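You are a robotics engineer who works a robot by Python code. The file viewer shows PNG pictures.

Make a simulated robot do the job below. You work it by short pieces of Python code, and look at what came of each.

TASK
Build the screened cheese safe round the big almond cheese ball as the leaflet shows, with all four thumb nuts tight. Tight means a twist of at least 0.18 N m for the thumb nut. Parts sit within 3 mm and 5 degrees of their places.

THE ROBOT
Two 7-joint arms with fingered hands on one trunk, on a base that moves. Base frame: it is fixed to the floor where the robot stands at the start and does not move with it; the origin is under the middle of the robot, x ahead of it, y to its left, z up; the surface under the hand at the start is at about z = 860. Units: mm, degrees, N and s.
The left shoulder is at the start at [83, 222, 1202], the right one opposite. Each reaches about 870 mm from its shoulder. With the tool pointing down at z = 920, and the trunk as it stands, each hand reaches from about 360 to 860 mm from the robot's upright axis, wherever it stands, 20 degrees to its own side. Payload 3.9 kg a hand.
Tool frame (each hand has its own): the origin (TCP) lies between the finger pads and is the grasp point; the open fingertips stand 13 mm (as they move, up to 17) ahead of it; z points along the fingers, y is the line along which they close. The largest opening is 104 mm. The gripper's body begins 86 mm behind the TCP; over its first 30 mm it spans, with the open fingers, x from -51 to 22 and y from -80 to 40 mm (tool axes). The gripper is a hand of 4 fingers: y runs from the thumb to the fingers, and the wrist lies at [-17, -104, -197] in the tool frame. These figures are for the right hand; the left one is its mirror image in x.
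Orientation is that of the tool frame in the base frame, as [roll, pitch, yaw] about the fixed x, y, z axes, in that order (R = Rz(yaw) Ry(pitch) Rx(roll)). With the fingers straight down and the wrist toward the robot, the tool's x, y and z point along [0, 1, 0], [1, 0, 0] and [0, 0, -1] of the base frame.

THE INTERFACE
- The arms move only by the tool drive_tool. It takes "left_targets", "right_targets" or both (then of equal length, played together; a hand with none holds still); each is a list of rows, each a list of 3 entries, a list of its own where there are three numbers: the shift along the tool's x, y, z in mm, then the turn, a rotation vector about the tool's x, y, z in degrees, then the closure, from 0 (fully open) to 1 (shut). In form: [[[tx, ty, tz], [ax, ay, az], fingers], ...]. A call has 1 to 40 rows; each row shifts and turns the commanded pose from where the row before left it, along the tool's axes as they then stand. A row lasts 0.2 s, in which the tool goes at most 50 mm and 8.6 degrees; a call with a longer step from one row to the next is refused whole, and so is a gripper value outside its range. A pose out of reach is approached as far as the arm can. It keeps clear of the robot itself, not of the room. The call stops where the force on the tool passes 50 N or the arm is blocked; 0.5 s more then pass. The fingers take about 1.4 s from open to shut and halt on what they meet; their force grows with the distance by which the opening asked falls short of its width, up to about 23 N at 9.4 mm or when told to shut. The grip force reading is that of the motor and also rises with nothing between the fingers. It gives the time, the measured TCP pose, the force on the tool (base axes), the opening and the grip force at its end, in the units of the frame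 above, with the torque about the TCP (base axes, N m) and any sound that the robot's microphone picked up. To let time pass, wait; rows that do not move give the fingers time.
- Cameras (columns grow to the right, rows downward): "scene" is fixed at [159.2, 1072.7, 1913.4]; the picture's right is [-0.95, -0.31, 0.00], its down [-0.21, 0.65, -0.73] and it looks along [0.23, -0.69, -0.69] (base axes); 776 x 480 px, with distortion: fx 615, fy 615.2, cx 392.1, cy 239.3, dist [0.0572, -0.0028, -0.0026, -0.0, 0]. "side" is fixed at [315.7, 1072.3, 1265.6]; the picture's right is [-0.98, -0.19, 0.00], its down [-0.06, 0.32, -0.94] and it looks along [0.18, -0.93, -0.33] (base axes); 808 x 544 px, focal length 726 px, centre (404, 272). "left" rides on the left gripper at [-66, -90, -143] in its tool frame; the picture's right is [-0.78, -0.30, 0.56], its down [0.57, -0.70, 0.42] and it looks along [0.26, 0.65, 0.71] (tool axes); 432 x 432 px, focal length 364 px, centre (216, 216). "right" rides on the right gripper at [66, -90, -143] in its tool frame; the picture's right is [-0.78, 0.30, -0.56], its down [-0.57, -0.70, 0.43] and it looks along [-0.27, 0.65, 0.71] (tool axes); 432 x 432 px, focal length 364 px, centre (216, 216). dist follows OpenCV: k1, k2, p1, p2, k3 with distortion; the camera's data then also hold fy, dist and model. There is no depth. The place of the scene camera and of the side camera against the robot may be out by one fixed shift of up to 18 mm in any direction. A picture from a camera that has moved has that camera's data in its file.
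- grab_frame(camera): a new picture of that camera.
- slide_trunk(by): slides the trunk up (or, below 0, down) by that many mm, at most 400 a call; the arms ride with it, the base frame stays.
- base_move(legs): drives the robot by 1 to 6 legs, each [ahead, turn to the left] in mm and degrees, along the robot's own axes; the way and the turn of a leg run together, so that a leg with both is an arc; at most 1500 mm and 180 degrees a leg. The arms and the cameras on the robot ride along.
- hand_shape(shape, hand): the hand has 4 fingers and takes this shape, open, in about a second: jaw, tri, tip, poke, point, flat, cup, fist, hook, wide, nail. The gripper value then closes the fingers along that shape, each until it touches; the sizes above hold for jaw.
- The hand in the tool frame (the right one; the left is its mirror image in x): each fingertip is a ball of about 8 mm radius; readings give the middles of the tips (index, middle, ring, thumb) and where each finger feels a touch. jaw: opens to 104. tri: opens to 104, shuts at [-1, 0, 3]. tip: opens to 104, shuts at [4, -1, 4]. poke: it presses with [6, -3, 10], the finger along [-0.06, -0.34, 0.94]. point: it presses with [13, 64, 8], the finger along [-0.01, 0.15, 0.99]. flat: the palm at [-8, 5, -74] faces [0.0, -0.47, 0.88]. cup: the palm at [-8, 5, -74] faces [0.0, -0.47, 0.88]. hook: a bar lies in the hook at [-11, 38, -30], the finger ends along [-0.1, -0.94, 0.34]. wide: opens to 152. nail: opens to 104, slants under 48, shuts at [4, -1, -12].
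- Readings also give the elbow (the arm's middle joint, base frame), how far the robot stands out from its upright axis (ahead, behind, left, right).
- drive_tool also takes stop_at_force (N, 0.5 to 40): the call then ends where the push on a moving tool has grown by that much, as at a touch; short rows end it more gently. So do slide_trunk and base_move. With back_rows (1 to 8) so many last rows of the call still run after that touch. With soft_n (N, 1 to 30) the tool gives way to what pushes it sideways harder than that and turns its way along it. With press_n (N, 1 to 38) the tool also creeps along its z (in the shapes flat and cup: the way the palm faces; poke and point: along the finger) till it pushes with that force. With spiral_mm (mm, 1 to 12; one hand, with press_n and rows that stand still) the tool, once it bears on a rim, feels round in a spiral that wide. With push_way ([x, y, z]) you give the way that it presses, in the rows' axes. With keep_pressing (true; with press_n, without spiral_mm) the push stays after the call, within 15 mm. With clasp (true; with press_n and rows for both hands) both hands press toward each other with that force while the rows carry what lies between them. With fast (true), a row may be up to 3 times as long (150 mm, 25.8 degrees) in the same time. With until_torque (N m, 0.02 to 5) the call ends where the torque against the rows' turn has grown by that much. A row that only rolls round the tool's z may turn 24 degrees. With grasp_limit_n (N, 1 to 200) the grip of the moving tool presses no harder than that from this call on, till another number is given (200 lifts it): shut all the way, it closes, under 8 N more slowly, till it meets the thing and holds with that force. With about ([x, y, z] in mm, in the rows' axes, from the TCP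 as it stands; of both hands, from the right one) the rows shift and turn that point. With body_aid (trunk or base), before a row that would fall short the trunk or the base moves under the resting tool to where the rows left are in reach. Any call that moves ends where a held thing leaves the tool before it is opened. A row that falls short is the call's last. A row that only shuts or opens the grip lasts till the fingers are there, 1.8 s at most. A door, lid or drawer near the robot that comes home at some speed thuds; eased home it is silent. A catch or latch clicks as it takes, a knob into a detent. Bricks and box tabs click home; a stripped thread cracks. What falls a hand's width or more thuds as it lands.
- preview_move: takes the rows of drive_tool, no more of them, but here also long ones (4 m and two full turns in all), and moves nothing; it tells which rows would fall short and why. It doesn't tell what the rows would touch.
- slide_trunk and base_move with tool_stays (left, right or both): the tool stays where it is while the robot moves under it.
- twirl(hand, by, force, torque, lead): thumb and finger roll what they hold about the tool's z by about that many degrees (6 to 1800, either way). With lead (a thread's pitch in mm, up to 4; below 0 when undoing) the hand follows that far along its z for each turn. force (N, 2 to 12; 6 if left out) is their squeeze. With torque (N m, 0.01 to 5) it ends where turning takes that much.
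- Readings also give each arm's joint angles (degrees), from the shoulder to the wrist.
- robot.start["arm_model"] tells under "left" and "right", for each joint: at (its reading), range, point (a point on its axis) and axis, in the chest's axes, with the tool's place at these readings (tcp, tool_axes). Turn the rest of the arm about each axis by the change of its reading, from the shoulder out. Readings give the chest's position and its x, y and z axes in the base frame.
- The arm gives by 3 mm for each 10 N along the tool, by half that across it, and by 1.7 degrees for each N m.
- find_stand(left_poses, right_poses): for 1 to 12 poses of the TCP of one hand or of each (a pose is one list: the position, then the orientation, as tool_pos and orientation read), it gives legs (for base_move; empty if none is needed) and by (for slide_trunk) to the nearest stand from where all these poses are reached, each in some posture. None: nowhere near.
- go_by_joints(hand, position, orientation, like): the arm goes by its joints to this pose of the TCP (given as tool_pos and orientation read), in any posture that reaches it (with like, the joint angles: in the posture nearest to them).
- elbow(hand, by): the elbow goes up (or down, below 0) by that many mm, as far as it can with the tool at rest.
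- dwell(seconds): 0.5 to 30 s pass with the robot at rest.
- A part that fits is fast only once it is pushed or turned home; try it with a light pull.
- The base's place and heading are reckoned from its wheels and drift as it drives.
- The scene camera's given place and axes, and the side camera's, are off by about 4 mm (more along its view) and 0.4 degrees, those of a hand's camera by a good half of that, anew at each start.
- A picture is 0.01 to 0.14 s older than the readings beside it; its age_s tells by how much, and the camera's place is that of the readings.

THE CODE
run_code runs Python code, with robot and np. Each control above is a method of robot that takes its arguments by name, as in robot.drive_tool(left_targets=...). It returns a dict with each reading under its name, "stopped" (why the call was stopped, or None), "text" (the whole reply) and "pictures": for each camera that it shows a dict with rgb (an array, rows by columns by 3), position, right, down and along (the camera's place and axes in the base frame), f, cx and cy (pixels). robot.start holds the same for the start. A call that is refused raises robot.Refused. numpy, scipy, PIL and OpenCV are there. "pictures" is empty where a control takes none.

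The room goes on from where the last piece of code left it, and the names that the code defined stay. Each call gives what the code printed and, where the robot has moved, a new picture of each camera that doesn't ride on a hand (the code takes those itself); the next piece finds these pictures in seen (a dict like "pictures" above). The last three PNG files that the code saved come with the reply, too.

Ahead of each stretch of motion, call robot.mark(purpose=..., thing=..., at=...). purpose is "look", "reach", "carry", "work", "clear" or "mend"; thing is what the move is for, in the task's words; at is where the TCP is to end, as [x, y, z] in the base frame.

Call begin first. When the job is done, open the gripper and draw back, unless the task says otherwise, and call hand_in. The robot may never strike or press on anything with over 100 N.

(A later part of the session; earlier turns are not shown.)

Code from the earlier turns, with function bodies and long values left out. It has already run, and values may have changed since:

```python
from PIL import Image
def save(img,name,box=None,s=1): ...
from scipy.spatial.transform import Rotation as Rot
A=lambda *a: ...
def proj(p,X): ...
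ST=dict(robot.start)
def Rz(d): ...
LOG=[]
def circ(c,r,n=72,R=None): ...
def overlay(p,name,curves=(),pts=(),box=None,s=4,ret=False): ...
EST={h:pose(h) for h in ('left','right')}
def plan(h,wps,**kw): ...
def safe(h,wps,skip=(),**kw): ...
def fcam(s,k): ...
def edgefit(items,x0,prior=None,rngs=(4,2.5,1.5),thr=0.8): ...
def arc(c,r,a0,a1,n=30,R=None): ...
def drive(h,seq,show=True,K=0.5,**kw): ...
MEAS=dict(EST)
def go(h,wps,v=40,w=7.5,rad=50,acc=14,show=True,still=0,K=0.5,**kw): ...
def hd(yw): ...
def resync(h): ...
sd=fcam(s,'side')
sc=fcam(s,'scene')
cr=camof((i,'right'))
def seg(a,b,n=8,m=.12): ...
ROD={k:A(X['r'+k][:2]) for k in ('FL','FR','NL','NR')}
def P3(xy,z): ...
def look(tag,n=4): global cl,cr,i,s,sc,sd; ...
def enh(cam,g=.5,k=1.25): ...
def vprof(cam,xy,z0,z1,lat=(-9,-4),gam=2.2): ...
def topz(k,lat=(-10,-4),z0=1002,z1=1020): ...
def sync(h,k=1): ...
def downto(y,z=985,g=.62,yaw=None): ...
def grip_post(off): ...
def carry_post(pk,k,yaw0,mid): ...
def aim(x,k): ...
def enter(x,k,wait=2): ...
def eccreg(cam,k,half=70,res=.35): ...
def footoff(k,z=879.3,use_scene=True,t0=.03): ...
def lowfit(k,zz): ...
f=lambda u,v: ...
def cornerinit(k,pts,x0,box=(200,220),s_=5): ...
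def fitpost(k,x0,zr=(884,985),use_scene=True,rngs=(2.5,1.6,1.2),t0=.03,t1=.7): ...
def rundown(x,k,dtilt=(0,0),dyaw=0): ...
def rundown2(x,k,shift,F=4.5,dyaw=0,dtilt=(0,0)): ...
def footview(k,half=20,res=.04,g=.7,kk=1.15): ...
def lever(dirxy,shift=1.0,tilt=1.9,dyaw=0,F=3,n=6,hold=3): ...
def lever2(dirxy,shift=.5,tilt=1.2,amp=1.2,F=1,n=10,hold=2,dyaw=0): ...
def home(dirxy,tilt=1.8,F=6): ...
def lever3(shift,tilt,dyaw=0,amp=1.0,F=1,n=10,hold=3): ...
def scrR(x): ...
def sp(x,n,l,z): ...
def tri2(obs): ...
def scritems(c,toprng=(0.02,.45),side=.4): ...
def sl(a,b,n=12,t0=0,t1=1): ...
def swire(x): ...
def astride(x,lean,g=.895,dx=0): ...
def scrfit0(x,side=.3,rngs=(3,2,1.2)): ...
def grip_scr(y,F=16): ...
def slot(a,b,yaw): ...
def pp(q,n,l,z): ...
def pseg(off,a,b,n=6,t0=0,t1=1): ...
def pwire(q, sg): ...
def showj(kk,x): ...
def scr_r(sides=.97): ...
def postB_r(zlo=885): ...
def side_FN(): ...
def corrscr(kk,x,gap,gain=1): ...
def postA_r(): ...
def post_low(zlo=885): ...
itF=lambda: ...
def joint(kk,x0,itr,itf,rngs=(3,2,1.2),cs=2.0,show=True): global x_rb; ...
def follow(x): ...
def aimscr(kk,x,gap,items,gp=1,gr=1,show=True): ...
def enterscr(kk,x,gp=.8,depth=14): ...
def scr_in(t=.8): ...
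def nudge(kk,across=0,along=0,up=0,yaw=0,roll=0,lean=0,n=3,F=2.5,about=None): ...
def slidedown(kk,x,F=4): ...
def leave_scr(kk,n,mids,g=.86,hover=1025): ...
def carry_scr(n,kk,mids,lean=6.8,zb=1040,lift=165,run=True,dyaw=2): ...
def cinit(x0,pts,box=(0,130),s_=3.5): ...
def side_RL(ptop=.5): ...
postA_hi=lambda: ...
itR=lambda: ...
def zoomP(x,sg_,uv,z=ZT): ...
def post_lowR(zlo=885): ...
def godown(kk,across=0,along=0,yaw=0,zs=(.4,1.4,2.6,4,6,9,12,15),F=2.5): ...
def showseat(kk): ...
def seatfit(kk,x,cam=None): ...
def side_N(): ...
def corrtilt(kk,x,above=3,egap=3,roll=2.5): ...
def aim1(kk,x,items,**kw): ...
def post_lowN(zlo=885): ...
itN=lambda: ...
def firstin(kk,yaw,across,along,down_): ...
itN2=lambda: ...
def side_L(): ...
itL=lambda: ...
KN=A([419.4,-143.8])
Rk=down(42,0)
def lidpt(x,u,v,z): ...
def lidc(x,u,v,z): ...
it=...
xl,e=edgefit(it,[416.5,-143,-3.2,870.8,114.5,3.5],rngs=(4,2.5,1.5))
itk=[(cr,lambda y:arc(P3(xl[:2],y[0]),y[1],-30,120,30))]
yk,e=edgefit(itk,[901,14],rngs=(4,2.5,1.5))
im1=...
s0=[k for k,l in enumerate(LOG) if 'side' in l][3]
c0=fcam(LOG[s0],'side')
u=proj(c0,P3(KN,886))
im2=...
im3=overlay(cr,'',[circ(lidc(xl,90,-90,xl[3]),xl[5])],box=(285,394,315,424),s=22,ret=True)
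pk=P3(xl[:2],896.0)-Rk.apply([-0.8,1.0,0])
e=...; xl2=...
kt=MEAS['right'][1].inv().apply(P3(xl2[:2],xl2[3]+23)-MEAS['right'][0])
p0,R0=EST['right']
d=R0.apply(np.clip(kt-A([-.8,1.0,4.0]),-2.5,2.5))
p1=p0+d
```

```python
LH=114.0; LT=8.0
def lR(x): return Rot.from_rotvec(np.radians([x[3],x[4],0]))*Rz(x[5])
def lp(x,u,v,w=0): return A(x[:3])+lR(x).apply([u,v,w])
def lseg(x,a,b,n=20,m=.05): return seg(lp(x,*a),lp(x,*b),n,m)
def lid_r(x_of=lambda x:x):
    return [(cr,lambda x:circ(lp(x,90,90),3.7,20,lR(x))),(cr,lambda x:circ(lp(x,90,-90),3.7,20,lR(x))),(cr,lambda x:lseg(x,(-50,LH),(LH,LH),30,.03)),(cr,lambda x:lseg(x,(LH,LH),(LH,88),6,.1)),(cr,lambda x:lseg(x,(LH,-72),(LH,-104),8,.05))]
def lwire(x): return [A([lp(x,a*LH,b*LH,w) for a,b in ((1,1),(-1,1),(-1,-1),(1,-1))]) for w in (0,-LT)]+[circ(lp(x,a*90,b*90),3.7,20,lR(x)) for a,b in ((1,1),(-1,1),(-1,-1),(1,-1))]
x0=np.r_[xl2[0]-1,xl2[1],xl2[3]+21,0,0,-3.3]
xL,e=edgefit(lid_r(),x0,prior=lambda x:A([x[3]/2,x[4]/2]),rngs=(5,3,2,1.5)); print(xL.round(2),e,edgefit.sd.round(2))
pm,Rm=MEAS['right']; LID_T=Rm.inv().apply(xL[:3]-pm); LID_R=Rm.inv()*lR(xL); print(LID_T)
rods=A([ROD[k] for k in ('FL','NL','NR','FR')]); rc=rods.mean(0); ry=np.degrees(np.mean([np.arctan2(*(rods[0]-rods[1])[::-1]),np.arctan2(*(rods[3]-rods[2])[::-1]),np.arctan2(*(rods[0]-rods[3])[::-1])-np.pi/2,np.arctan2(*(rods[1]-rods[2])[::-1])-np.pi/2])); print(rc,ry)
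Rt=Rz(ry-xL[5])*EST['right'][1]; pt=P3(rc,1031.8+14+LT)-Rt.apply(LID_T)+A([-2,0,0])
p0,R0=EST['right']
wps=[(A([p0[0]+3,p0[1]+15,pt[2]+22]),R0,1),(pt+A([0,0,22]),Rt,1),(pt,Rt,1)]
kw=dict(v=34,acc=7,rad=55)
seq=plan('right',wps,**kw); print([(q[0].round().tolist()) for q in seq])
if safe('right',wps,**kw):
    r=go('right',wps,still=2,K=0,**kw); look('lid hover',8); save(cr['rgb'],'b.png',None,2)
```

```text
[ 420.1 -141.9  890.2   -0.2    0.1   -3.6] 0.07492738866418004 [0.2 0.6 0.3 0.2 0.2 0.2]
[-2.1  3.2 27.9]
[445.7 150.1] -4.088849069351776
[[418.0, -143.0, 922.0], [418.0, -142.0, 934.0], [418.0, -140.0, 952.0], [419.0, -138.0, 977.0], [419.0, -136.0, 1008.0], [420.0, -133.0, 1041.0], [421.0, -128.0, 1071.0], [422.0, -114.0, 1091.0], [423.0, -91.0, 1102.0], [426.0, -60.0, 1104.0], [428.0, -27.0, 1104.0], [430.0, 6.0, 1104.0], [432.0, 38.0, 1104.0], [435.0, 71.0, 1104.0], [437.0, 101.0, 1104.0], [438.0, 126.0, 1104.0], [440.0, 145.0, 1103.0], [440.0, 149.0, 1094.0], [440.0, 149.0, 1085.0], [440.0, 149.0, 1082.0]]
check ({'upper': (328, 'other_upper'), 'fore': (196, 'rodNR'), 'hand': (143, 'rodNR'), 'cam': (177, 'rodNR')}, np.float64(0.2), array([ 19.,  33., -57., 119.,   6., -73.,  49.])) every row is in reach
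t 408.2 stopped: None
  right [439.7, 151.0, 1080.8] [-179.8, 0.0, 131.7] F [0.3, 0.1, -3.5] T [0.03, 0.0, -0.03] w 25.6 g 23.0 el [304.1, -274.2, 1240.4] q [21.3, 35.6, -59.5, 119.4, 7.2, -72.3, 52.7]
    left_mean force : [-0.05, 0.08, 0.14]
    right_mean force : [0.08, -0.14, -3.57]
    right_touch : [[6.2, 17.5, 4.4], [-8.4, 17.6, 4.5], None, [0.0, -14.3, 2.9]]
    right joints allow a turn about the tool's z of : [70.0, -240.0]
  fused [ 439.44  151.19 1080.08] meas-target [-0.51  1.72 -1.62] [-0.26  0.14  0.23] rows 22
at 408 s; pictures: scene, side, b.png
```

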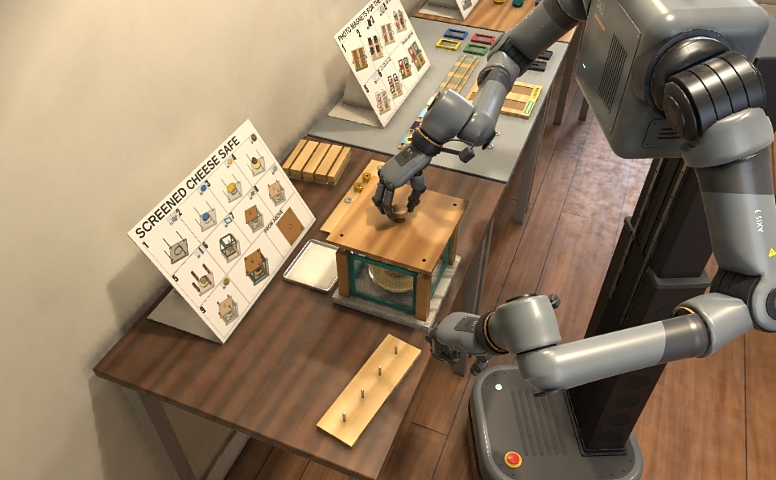

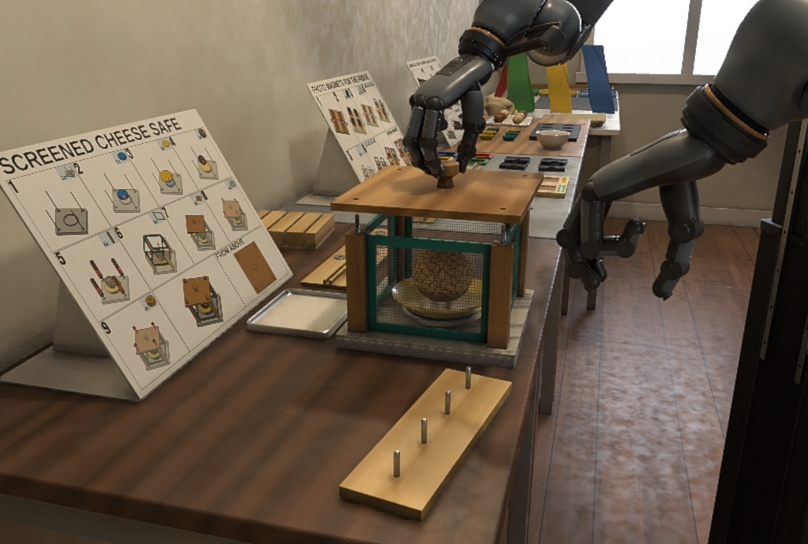

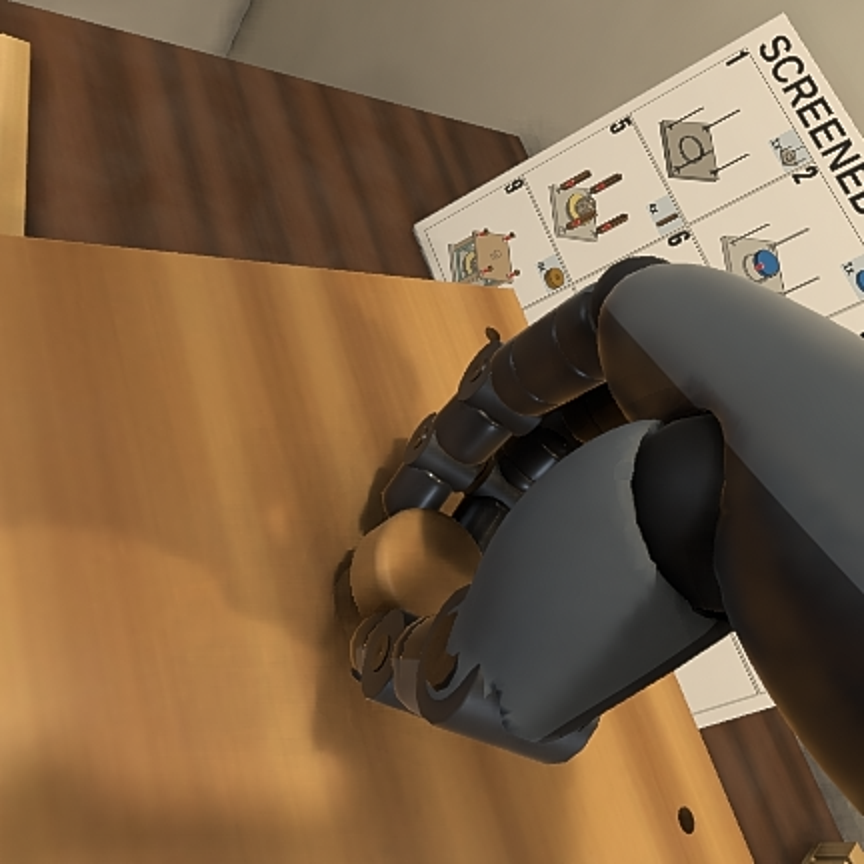

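```python
pm,Rm=MEAS['right']
def lid_r():
    return [(cr,lambda x:circ(lp(x,90,-90),3.7,20,lR(x))),(cr,lambda x:lseg(x,(-50,LH),(LH,LH),30,.03)),(cr,lambda x:lseg(x,(LH,LH),(LH,92),6,.1)),(cr,lambda x:lseg(x,(LH,-72),(LH,-104),8,.05))]
x0=np.r_[pm+Rm.apply(LID_T),0,0,-5.8]
xh,e=edgefit(lid_r()+[(cr,lambda x:arc(lp(x,90,90),3.7,60,200,10,lR(x)))],x0,prior=lambda x:A([x[3]/1,x[4]/1,(x[2]-x0[2])/1]),rngs=(5,3,2,1.5)); print('hand',xh.round(2),e,edgefit.sd.round(2))
def lid_f(top=True):
    o=[]
    o+=[(sc,(lambda a,b:lambda x:circ(lp(x,a*90,b*90),3.7,10,lR(x)))(a,b)) for a,b in ()]
    o+=[(sc,lambda x:lseg(x,(LH,LH),(LH,10),14)),(sc,lambda x:lseg(x,(-LH,-LH),(10,-LH),14)),(sc,lambda x:lseg(x,(-LH,LH),(LH,LH),24)),(sc,lambda x:lseg(x,(-LH,-LH),(-LH,LH),24))]
    o+=[(sd,lambda x:lseg(x,(-LH,LH),(LH,LH),30)),(sd,lambda x:lseg(x,(-LH,LH,-LT),(LH,LH,-LT),30)),(sd,lambda x:lseg(x,(LH,LH),(LH,-LH),20)),(sd,lambda x:lseg(x,(-LH,-LH),(-40,-LH),12)),(sd,lambda x:lseg(x,(LH,LH),(LH,LH,-LT),4,.25)),(sd,lambda x:lseg(x,(-LH,-LH),(-LH,LH),20))]
    return o
def showlid(x,name='a.png'):
    rt=[circ(P3(ROD[k],1031.8),3,16) for k in ROD]
    a=overlay(enh(sd,.7,1.15),'',lwire(x)+rt,box=(322,155,552,250),s=6,ret=True); b=overlay(sc,'',lwire(x),box=(315,180,478,285),s=1380/163,ret=True)
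    Image.fromarray(np.vstack([a[:,:1378],b[:,:1378]])).save(name)
xf,e=edgefit(lid_f(),xh+A([2,1,0,0,0,0]),rngs=(3,2,1.2)); print('fixed',xf.round(2),e,edgefit.sd.round(2)); showlid(xf)
```

```text
hand [ 443.4  151.6 1051.8   -0.5    0.4   -5.5] 0.09356105754639849 [0.2 0.6 0.3 0.2 0.3 0.2]
fixed [ 444.5  151.7 1053.6   -1.3    0.5   -6. ] 0.23409207642965893 [0.2 0.5 0.4 0.1 0.1 0.2]
at 408 s; pictures: a.png
```

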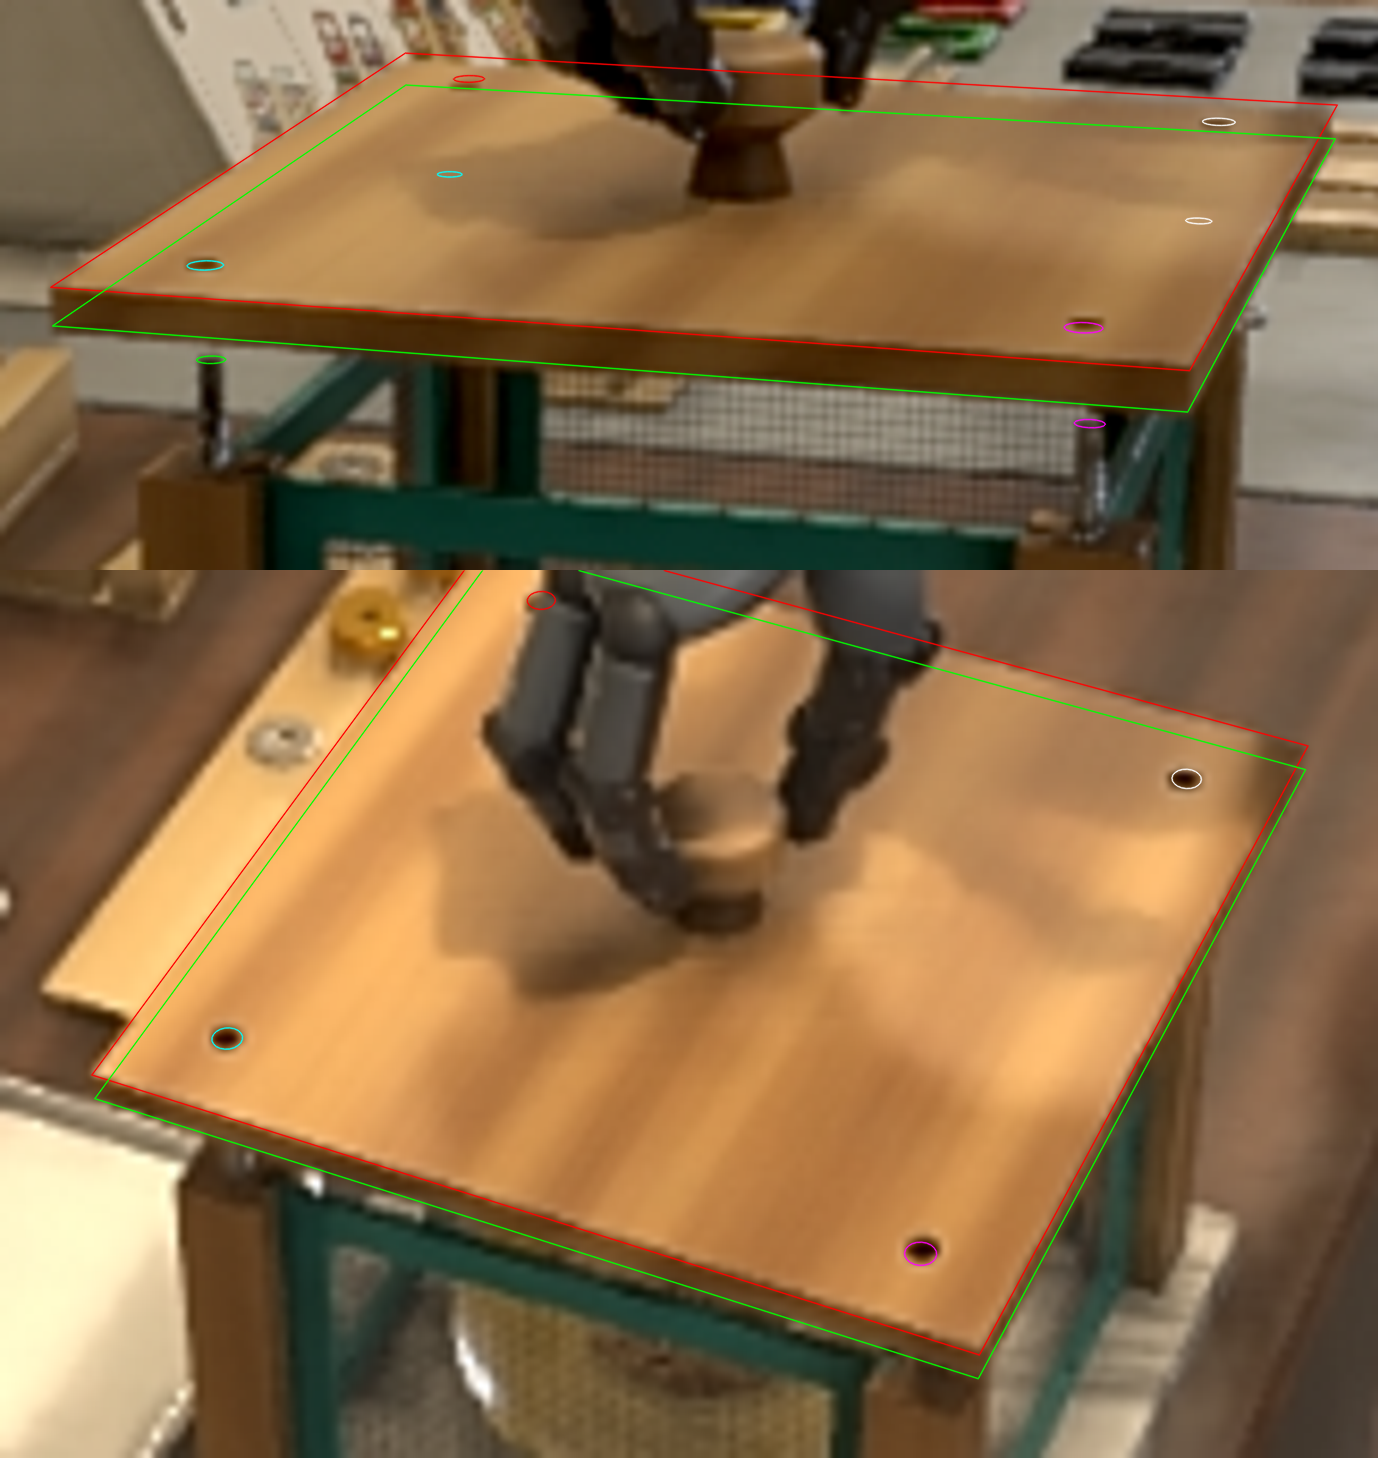

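```python
def blob(cam,uv,rx=3.2,ry=2.6,sg=-1):
    im=(cam['rgb'].astype(float)/255).mean(2)**1.6; u=A(uv,float) if False else np.array(uv,float)
    for _ in range(6):
        i0,j0=int(u[1])-7,int(u[0])-8; P=im[i0:i0+15,j0:j0+17]; V,U=np.mgrid[i0:i0+15,j0:j0+17]+.5
        q=np.hypot((U-u[0])/rx,(V-u[1])/ry); ring=(q>1.15)&(q<1.9)
        co=np.linalg.lstsq(np.c_[np.ones(ring.sum()),U[ring]-u[0],V[ring]-u[1]],P[ring],rcond=None)[0]; bg=co[0]+co[1]*(U-u[0])+co[2]*(V-u[1])
        W=np.clip(sg*(P-bg)/bg,0,None)*np.clip((1.25-q)*4,0,1); u=A([(W*U).sum(),(W*V).sum()])/W.sum()
    return u
def lidfit(x0,holes=(('sc',1,1),('sc',-1,1),('sc',-1,-1),('sd',1,1),('sd',-1,1)),rngs=(2,1.5,1.0),show=True):
    C={'sc':sc,'sd':sd}; x0=np.r_[x0[:6],8.5,114.]
    ob=[(C[c],a,b,blob(C[c],proj(C[c],lp(x0,a*90,b*90)),*((2.8,2.3) if c=='sc' else (4,2)))) for c,a,b in holes]
    H=lambda x:x[7]; T=lambda x:-x[6]
    o=[(sc,lambda x:lseg(x,(-H(x),-H(x)),(-10,-H(x)),14,.15)),(sc,lambda x:lseg(x,(-H(x),H(x)),(H(x),H(x)),24)),(sc,lambda x:lseg(x,(-H(x),-H(x),T(x)),(-H(x),-30,T(x)),10,.15)),(sc,lambda x:lseg(x,(H(x),H(x)),(H(x),-20),12)),
       (sd,lambda x:lseg(x,(-H(x),H(x)),(H(x),H(x)),30)),(sd,lambda x:lseg(x,(-70,H(x),T(x)),(20,H(x),T(x)),12)),(sd,lambda x:lseg(x,(H(x),H(x)),(H(x),-H(x)),20)),(sd,lambda x:lseg(x,(-H(x),-H(x)),(-50,-H(x)),12)),(sd,lambda x:lseg(x,(H(x),H(x)),(H(x),H(x),T(x)),4,.25)),(sd,lambda x:lseg(x,(-H(x),-H(x),T(x)),(-H(x),-20,T(x)),10))]
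    pri=lambda x:np.r_[np.concatenate([np.tile(proj(c,lp(x,a*90,b*90))-u,8) for c,a,b,u in ob]),(x[6]-8.5)/1,(x[7]-114)/.3]
    x,e=edgefit(o,x0,prior=pri,rngs=rngs)
    print('lid',x.round(2).tolist(),round(e,2),'holes res',[(proj(c,lp(x,a*90,b*90))-u).round(2).tolist() for c,a,b,u in ob])
    print('   edge res',[round(float(np.median(((proj(i_[0],i_[1](x))-E[0])*E[1]).sum(1))),2) for i_,E in zip(o,edgefit.E)])
    for k,(a,b) in dict(FL=(1,1),NL=(-1,1),NR=(-1,-1),FR=(1,-1)).items(): print('  ',k,(lp(x,a*90,b*90,-x[6])-P3(ROD[k],1031.8)).round(2).tolist())
    if show: showlid(x)
    return x
xf=lidfit(np.r_[444.5,151.7,1053.6,-.6,.5,-5.7]); xf=lidfit(xf)
```

```text
lid [444.84, 152.01, 1053.71, -0.98, 0.53, -5.62, 9.57, 113.97] 0.12 holes res [[-0.04, 0.13], [-0.12, 0.14], [-0.07, -0.28], [0.32, 0.03], [-0.17, 0.03]]
   edge res [-0.15, 0.04, 0.87, 0.06, -0.05, -0.04, -0.01, 0.71, 0.07, -0.04]
   FL [1.18, -1.39, 10.05]
   NL [1.55, 4.06, 11.4]
   NR [-2.66, 4.38, 14.63]
   FR [-3.81, -0.02, 13.27]
lid [444.84, 152.01, 1053.71, -0.98, 0.53, -5.62, 9.58, 113.97] 0.12 holes res [[-0.04, 0.13], [-0.12, 0.14], [-0.07, -0.28], [0.32, 0.03], [-0.17, 0.03]]
   edge res [-0.15, 0.04, 0.87, 0.06, -0.05, -0.04, -0.01, 0.72, 0.07, -0.04]
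   FL [1.18, -1.39, 10.05]
   NL [1.54, 4.06, 11.4]
   NR [-2.66, 4.38, 14.63]
   FR [-3.81, -0.02, 13.28]
at 408 s; pictures: a.png
```

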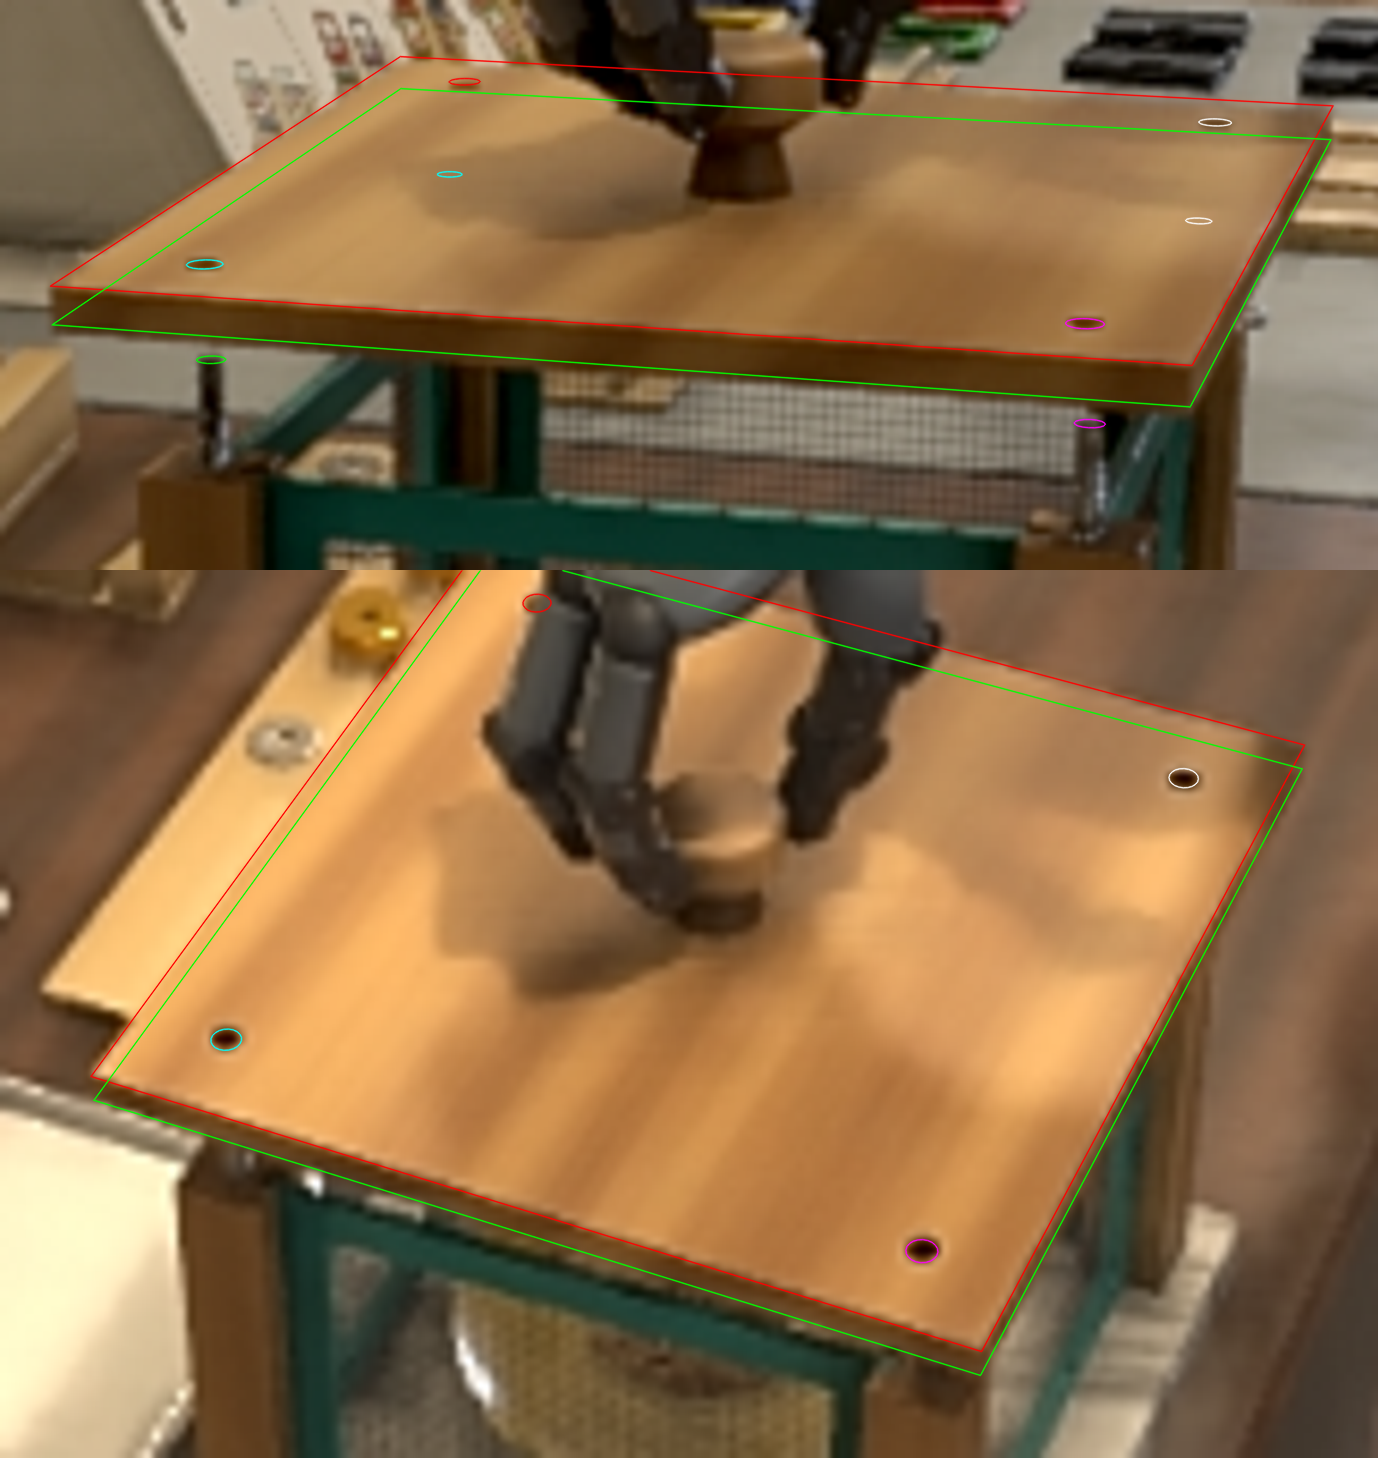

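```python
def lidmove(x,dz,tilt=None,extra=(0,0,0),n=5,F=None,gain=1):
    p0,R0=EST['right']; t=x[3:5] if tilt is None else A(tilt)
    d=np.r_[(rc-x[:2])*gain+A(extra[:2]),0]; piv=p0+R0.apply([-1,2,36.])
    rv=np.radians([-t[0],-t[1],(ry-x[5])*gain+extra[2]]); seq=[]
    for f,g in [(min(1,(k+1)/(n*.6)),(k+1)/n) for k in range(n)]+[(1,1)]*2:
        dR=Rot.from_rotvec(rv*f); seq.append((piv+dR.apply(p0-piv)+d*f+A([0,0,dz*g]),dR*R0,1))
    return drive('right',seq,K=0,**({'stop_at_force':F} if F else {}))
LT=9.6
r=lidmove(xf,-8.5,tilt=(-.8,.45),F=2.5)
look('lid low',8); xf=lidfit(np.r_[rc,xf[2]-8.5,0,0,ry]); xf=lidfit(xf)
```

```text
t 409.9 stopped: None
  right [441.9, 147.8, 1070.7] [179.2, 0.0, 132.7] F [0.1, 0.7, -3.9] T [-0.01, -0.01, -0.02] w 25.6 g 23.3 el [305.1, -278.3, 1241.6] q [20.1, 36.6, -59.7, 118.8, 6.1, -69.0, 52.2]
    left_mean force : [-0.03, 0.09, -0.15]
    right_mean force : [0.5, 0.15, -3.77]
    right_touch : [[6.1, 16.8, 4.6], [-10.1, 16.8, 3.9], None, [0.0, -14.2, 2.8]]
    right joints allow a turn about the tool's z of : [80.0, -240.0]
  fused [ 441.71  147.97 1071.43] meas-target [ 1.17  0.98 -1.74] [-0.35 -0.1  -0.26] rows 7
lid [447.03, 149.37, 1044.89, -0.41, -0.17, -4.63, 9.56, 113.9] 0.11 holes res [[-0.11, 0.08], [-0.17, 0.0], [-0.06, -0.11], [0.15, 0.14], [-0.04, 0.11]]
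   edge res [-0.16, 0.02, 0.75, -0.07, -0.06, -0.08, 0.02, 0.78, -0.09, -0.08]
   FL [2.09, -2.22, 3.21]
   NL [2.17, 0.1, 2.58]
   NR [1.06, 0.12, 3.84]
   FR [0.19, -1.15, 4.46]
lid [447.04, 149.37, 1044.89, -0.41, -0.17, -4.62, 9.57, 113.9] 0.11 holes res [[-0.11, 0.08], [-0.17, 0.0], [-0.07, -0.11], [0.15, 0.14], [-0.04, 0.11]]
   edge res [-0.17, 0.03, 0.75, -0.07, -0.06, -0.08, 0.02, 0.77, -0.09, -0.08]
   FL [2.09, -2.22, 3.2]
   NL [2.17, 0.1, 2.58]
   NR [1.06, 0.12, 3.83]
   FR [0.19, -1.15, 4.46]
at 410 s; pictures: scene, side, a.png
```

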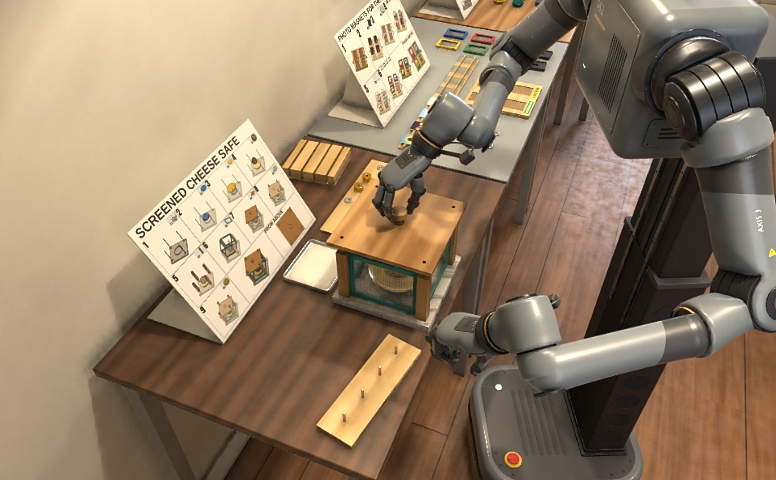

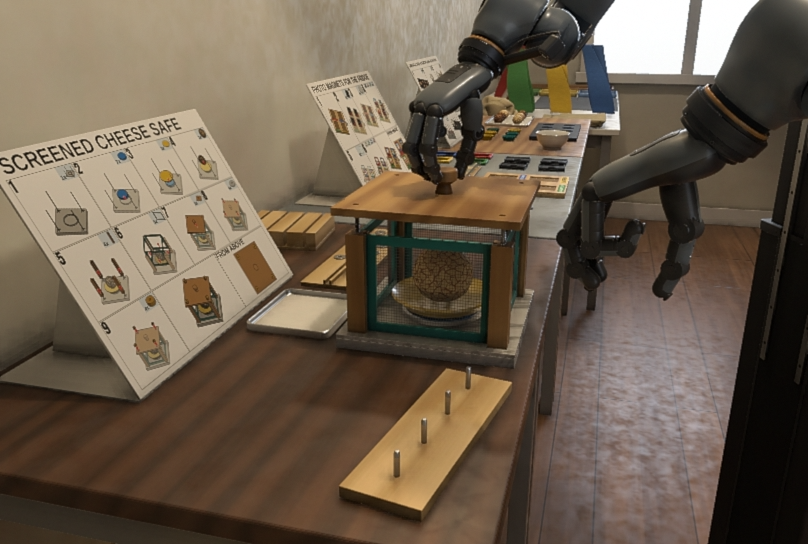

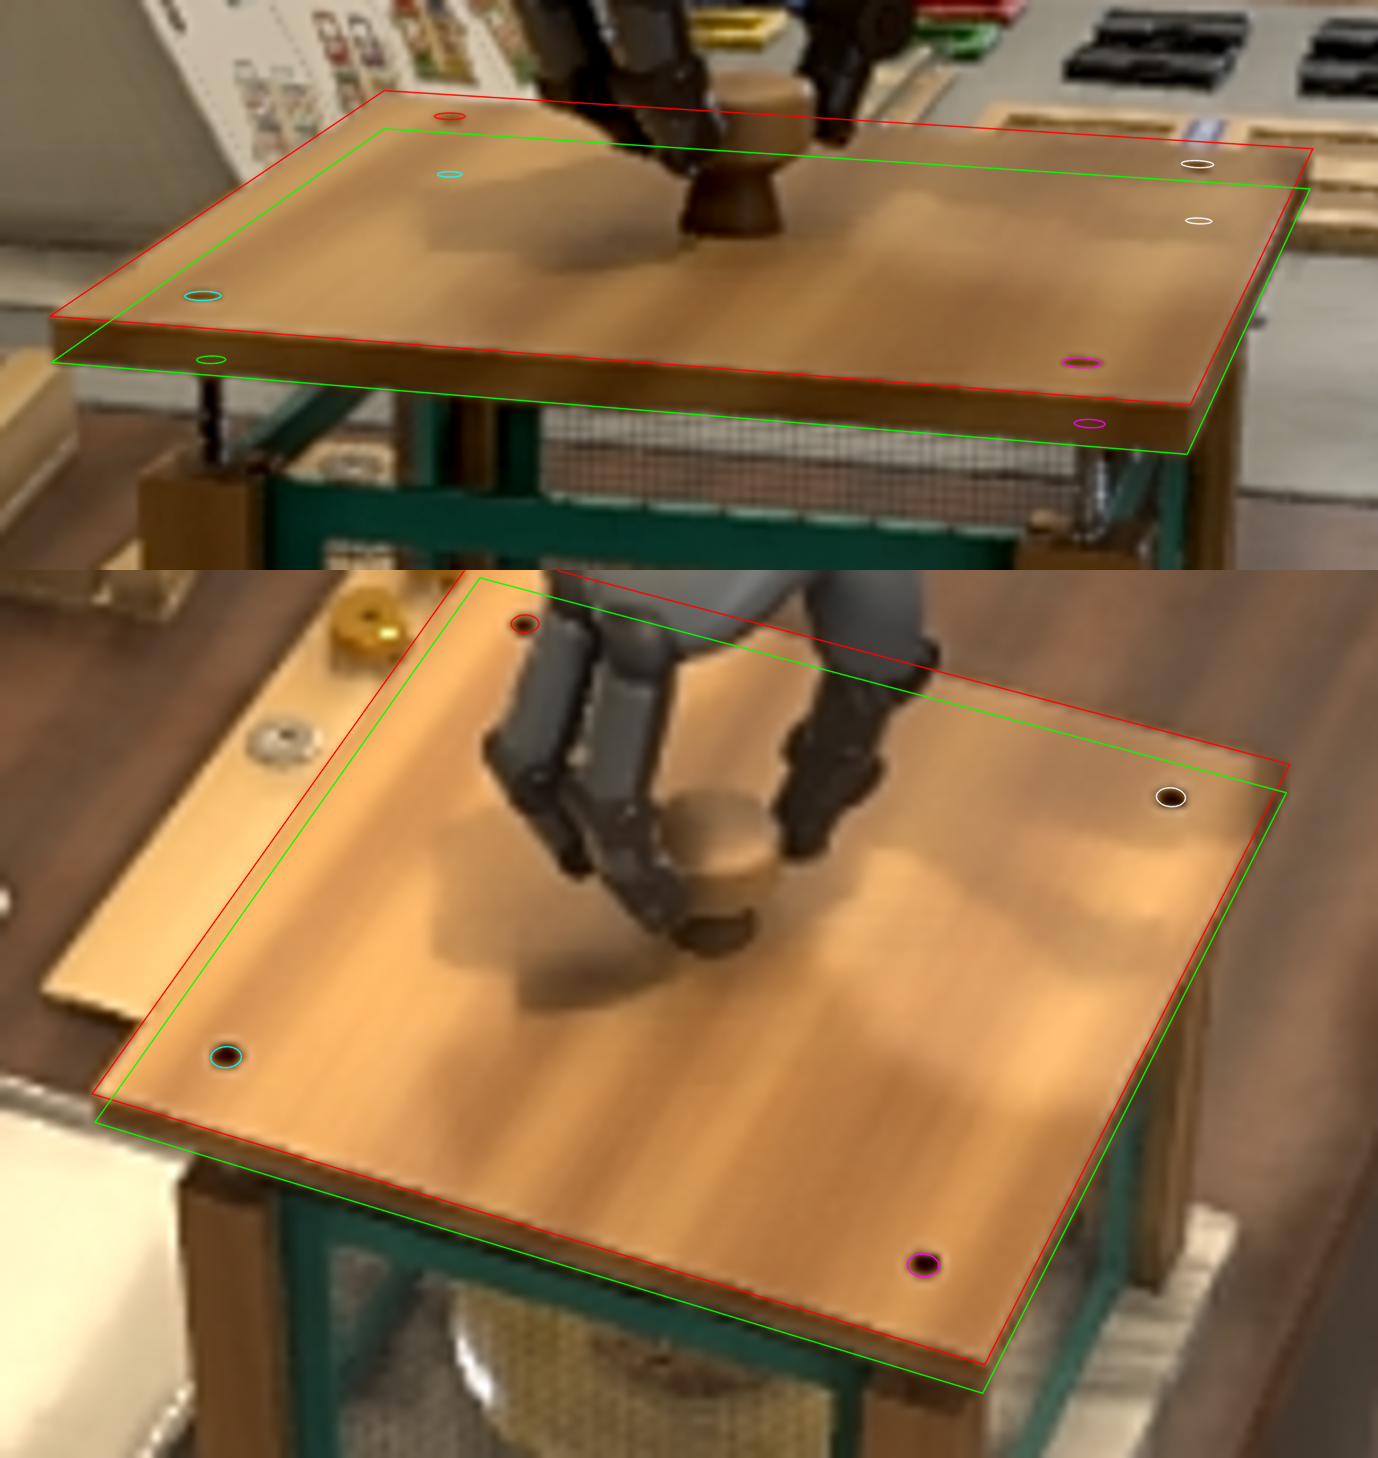

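```python
r=lidmove(xf,-1.0,tilt=(0,0),n=3,F=2.5)
H6=(('sc',1,1),('sc',-1,1),('sc',-1,-1),('sc',1,-1),('sd',1,1),('sd',-1,1))
look('lid low2',8); xf=lidfit(np.r_[rc,xf[2]-1,xf[3:5],ry],show=False); xf=lidfit(xf)
```

```text
t 411.1 stopped: None
  right [440.3, 148.8, 1070.1] [179.2, -0.1, 133.1] F [0.2, -0.1, -3.4] T [0.04, 0.06, 0.02] w 25.2 g 23.0 el [303.6, -278.2, 1237.1] q [20.0, 36.6, -59.8, 118.8, 6.3, -68.7, 51.9]
    left_mean force : [0.1, -0.27, -0.15]
    right_mean force : [-0.07, -0.31, -3.56]
    right_touch : [[6.1, 17.4, 4.4], [-9.8, 16.9, 4.5], None, [-0.2, -13.5, 3.1]]
    right joints allow a turn about the tool's z of : [80.0, -240.0]
  fused [ 439.77  148.57 1069.97] meas-target [ 0.56  0.89 -2.19] [-0.33  0.01 -0.39] rows 5
lid [445.33, 149.84, 1044.48, -0.65, -0.13, -3.65, 9.63, 113.84] 0.13 holes res [[-0.03, 0.1], [-0.12, 0.13], [0.0, -0.32], [0.13, 0.04], [-0.13, 0.02]]
   edge res [-0.3, 0.09, 0.7, -0.11, -0.07, -0.08, 0.01, 0.66, -0.05, -0.21]
   FL [-1.03, -0.16, 2.31]
   NL [-1.18, -0.9, 1.78]
   NR [0.77, -1.09, 3.79]
   FR [0.12, 0.7, 4.32]
lid [445.33, 149.84, 1044.49, -0.65, -0.13, -3.65, 9.62, 113.84] 0.13 holes res [[-0.03, 0.1], [-0.12, 0.13], [0.0, -0.32], [0.13, 0.04], [-0.13, 0.02]]
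   edge res [-0.3, 0.09, 0.7, -0.11, -0.07, -0.08, 0.01, 0.65, -0.05, -0.21]
   FL [-1.03, -0.16, 2.32]
   NL [-1.18, -0.9, 1.78]
   NR [0.77, -1.09, 3.81]
   FR [0.12, 0.7, 4.34]
at 411 s; pictures: scene, side, a.png
```

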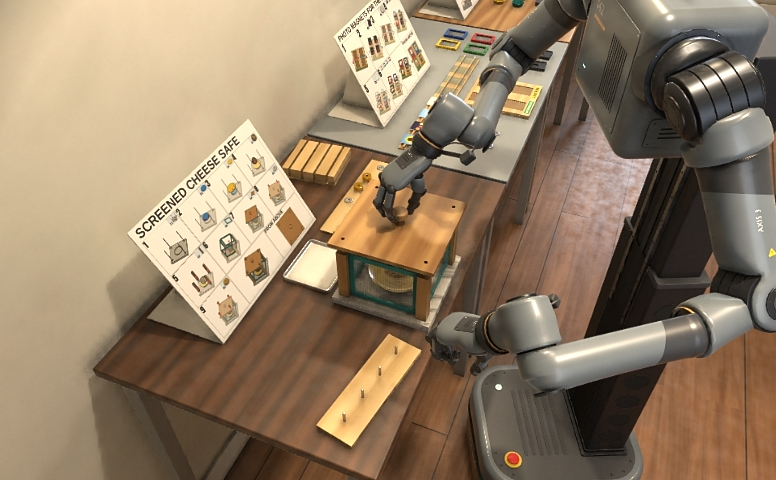

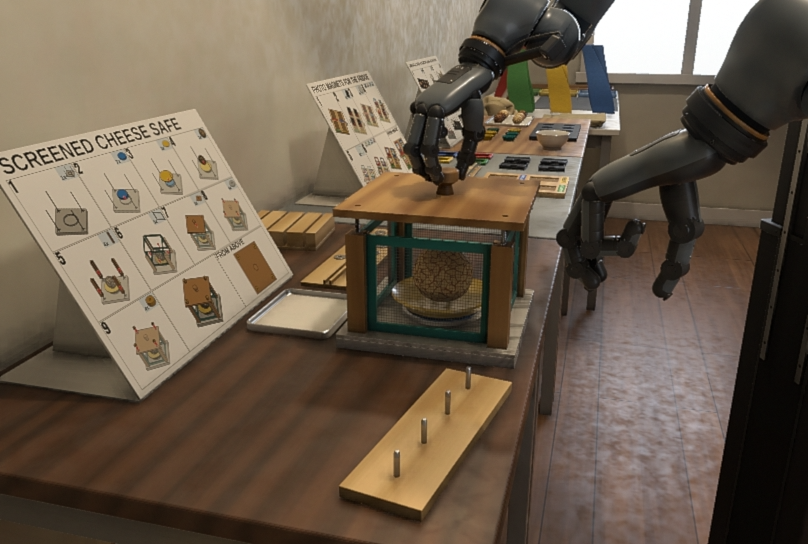

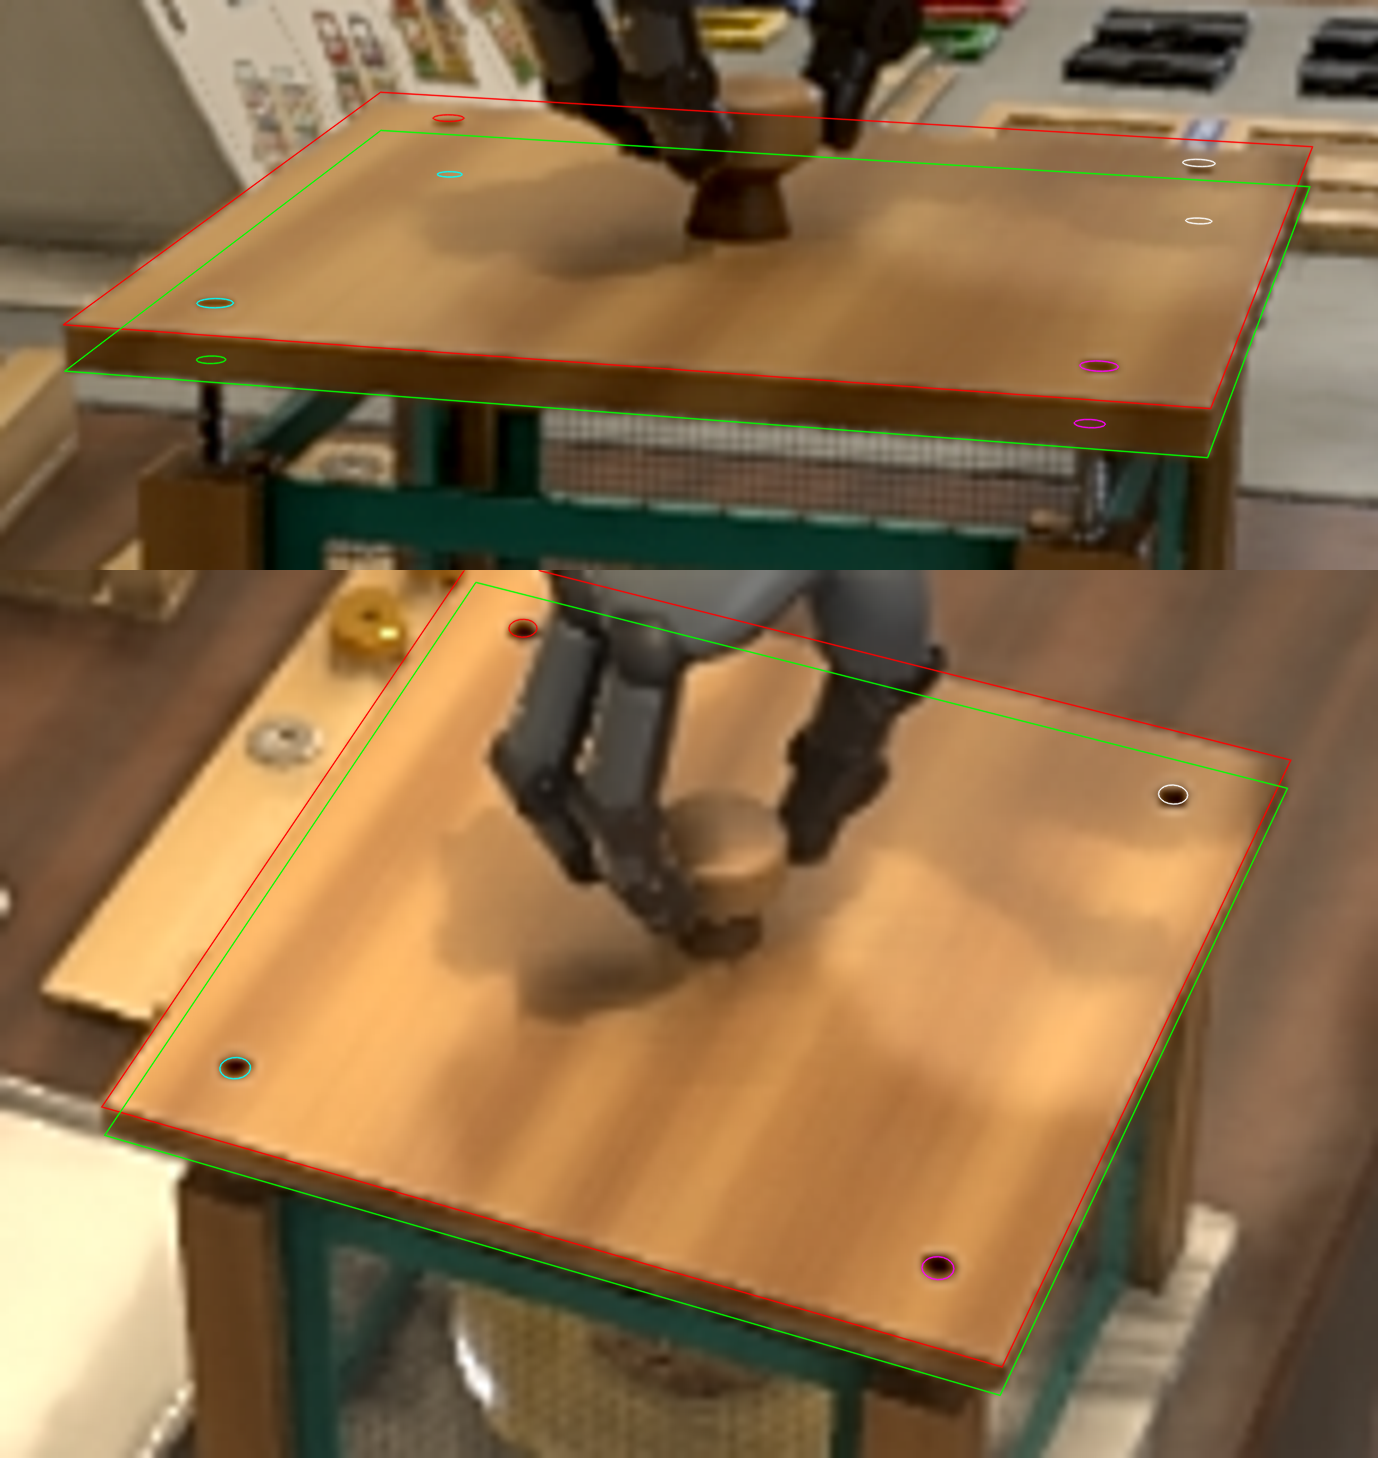

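```python
look('lid low3',8); xf2=lidfit(xf,H6,show=False)
xm=(xf+xf2)/2
p0,R0=EST['right']; piv=p0+R0.apply([-1,2,36.]); d=np.r_[rc-xm[:2],0]; dy=(ry-xm[5])*.8; print(d,dy)
seq=[]
for f,z in [(.6,.3),(1,.8),(1,1.5),(1,2.4),(1,3.4),(1,4.5),(1,6),(1,8),(1,10.5),(1,13),(1,16),(1,19),(1,22),(1,24),(1,26),(1,28),(1,30)]:
    dR=Rz(dy*f); seq.append((piv+dR.apply(p0-piv)+d*f-A([0,0,z]),dR*R0,1))
r=drive('right',seq,K=0,stop_at_force=5)
dz=MEAS['right'][0][2]-1070.0
look('lid down',8); xf=lidfit(np.r_[rc,xm[2]+dz,0,0,ry],show=False); xf=lidfit(xf)
```

```text
lid [445.26, 149.85, 1044.36, -0.58, -0.1, -3.71, 9.62, 113.87] 0.14 holes res [[-0.02, 0.1], [-0.14, 0.14], [0.06, -0.21], [-0.36, -0.31], [0.14, 0.06], [-0.15, 0.0]]
   edge res [-0.22, 0.1, 0.76, -0.11, -0.07, -0.11, -0.03, 0.78, -0.08, -0.08]
   FL [-1.02, -0.23, 2.26]
   NL [-1.16, -0.78, 1.83]
   NR [0.61, -0.96, 3.62]
   FR [-0.05, 0.64, 4.05]
[0.4 0.2 0. ] -0.3282199175711245
t 412.9 stopped: stopped in row 6 (right hand): the force on the tool changed by as much as was asked; the commanded pose now lies on the row's line, as far along as the tool got
  right [440.4, 148.9, 1068.5] [179.3, -0.1, 133.2] F [0.8, -0.3, -3.4] T [0.03, 0.03, -0.03] w 25.2 g 23.0 el [305.2, -276.5, 1239.0] q [20.0, 36.6, -59.9, 118.6, 6.2, -68.6, 51.9]
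    right_touch : [[5.7, 17.0, 4.5], [-10.5, 16.8, 4.6], None, [0.0, -14.1, 3.3]]
    right joints allow a turn about the tool's z of : [80.0, -240.0]
    stopped in row 6 (right hand) : the force on the tool changed by as much as was asked; the commanded pose now lies on the row's line, as far along as the tool got
  fused [ 439.7   148.78 1068.23] meas-target [ 0.11  0.84 26.07] [-0.4   0.03 -0.02] rows 17
lid [445.58, 149.12, 1042.28, -0.02, 0.29, -3.53, 9.7, 114.04] 0.08 holes res [[-0.14, 0.11], [-0.07, -0.06], [-0.27, 0.03], [0.06, 0.04], [-0.02, 0.2]]
   edge res [-0.02, -0.05, 0.75, -0.3, -0.04, -0.06, -0.05, 0.0, -0.16, -0.07]
   FL [-1.04, -0.57, 0.26]
   NL [-1.21, -1.68, 1.18]
   NR [1.12, -1.91, 1.31]
   FR [0.49, 0.25, 0.39]
lid [445.58, 149.12, 1042.28, -0.03, 0.29, -3.53, 9.69, 114.03] 0.08 holes res [[-0.14, 0.11], [-0.07, -0.06], [-0.27, 0.03], [0.06, 0.04], [-0.02, 0.2]]
   edge res [-0.02, -0.05, 0.75, -0.31, -0.04, -0.06, -0.04, 0.01, -0.16, -0.08]
   FL [-1.04, -0.57, 0.26]
   NL [-1.21, -1.68, 1.18]
   NR [1.12, -1.9, 1.32]
   FR [0.49, 0.25, 0.4]
at 413 s; pictures: scene, side, a.png
```

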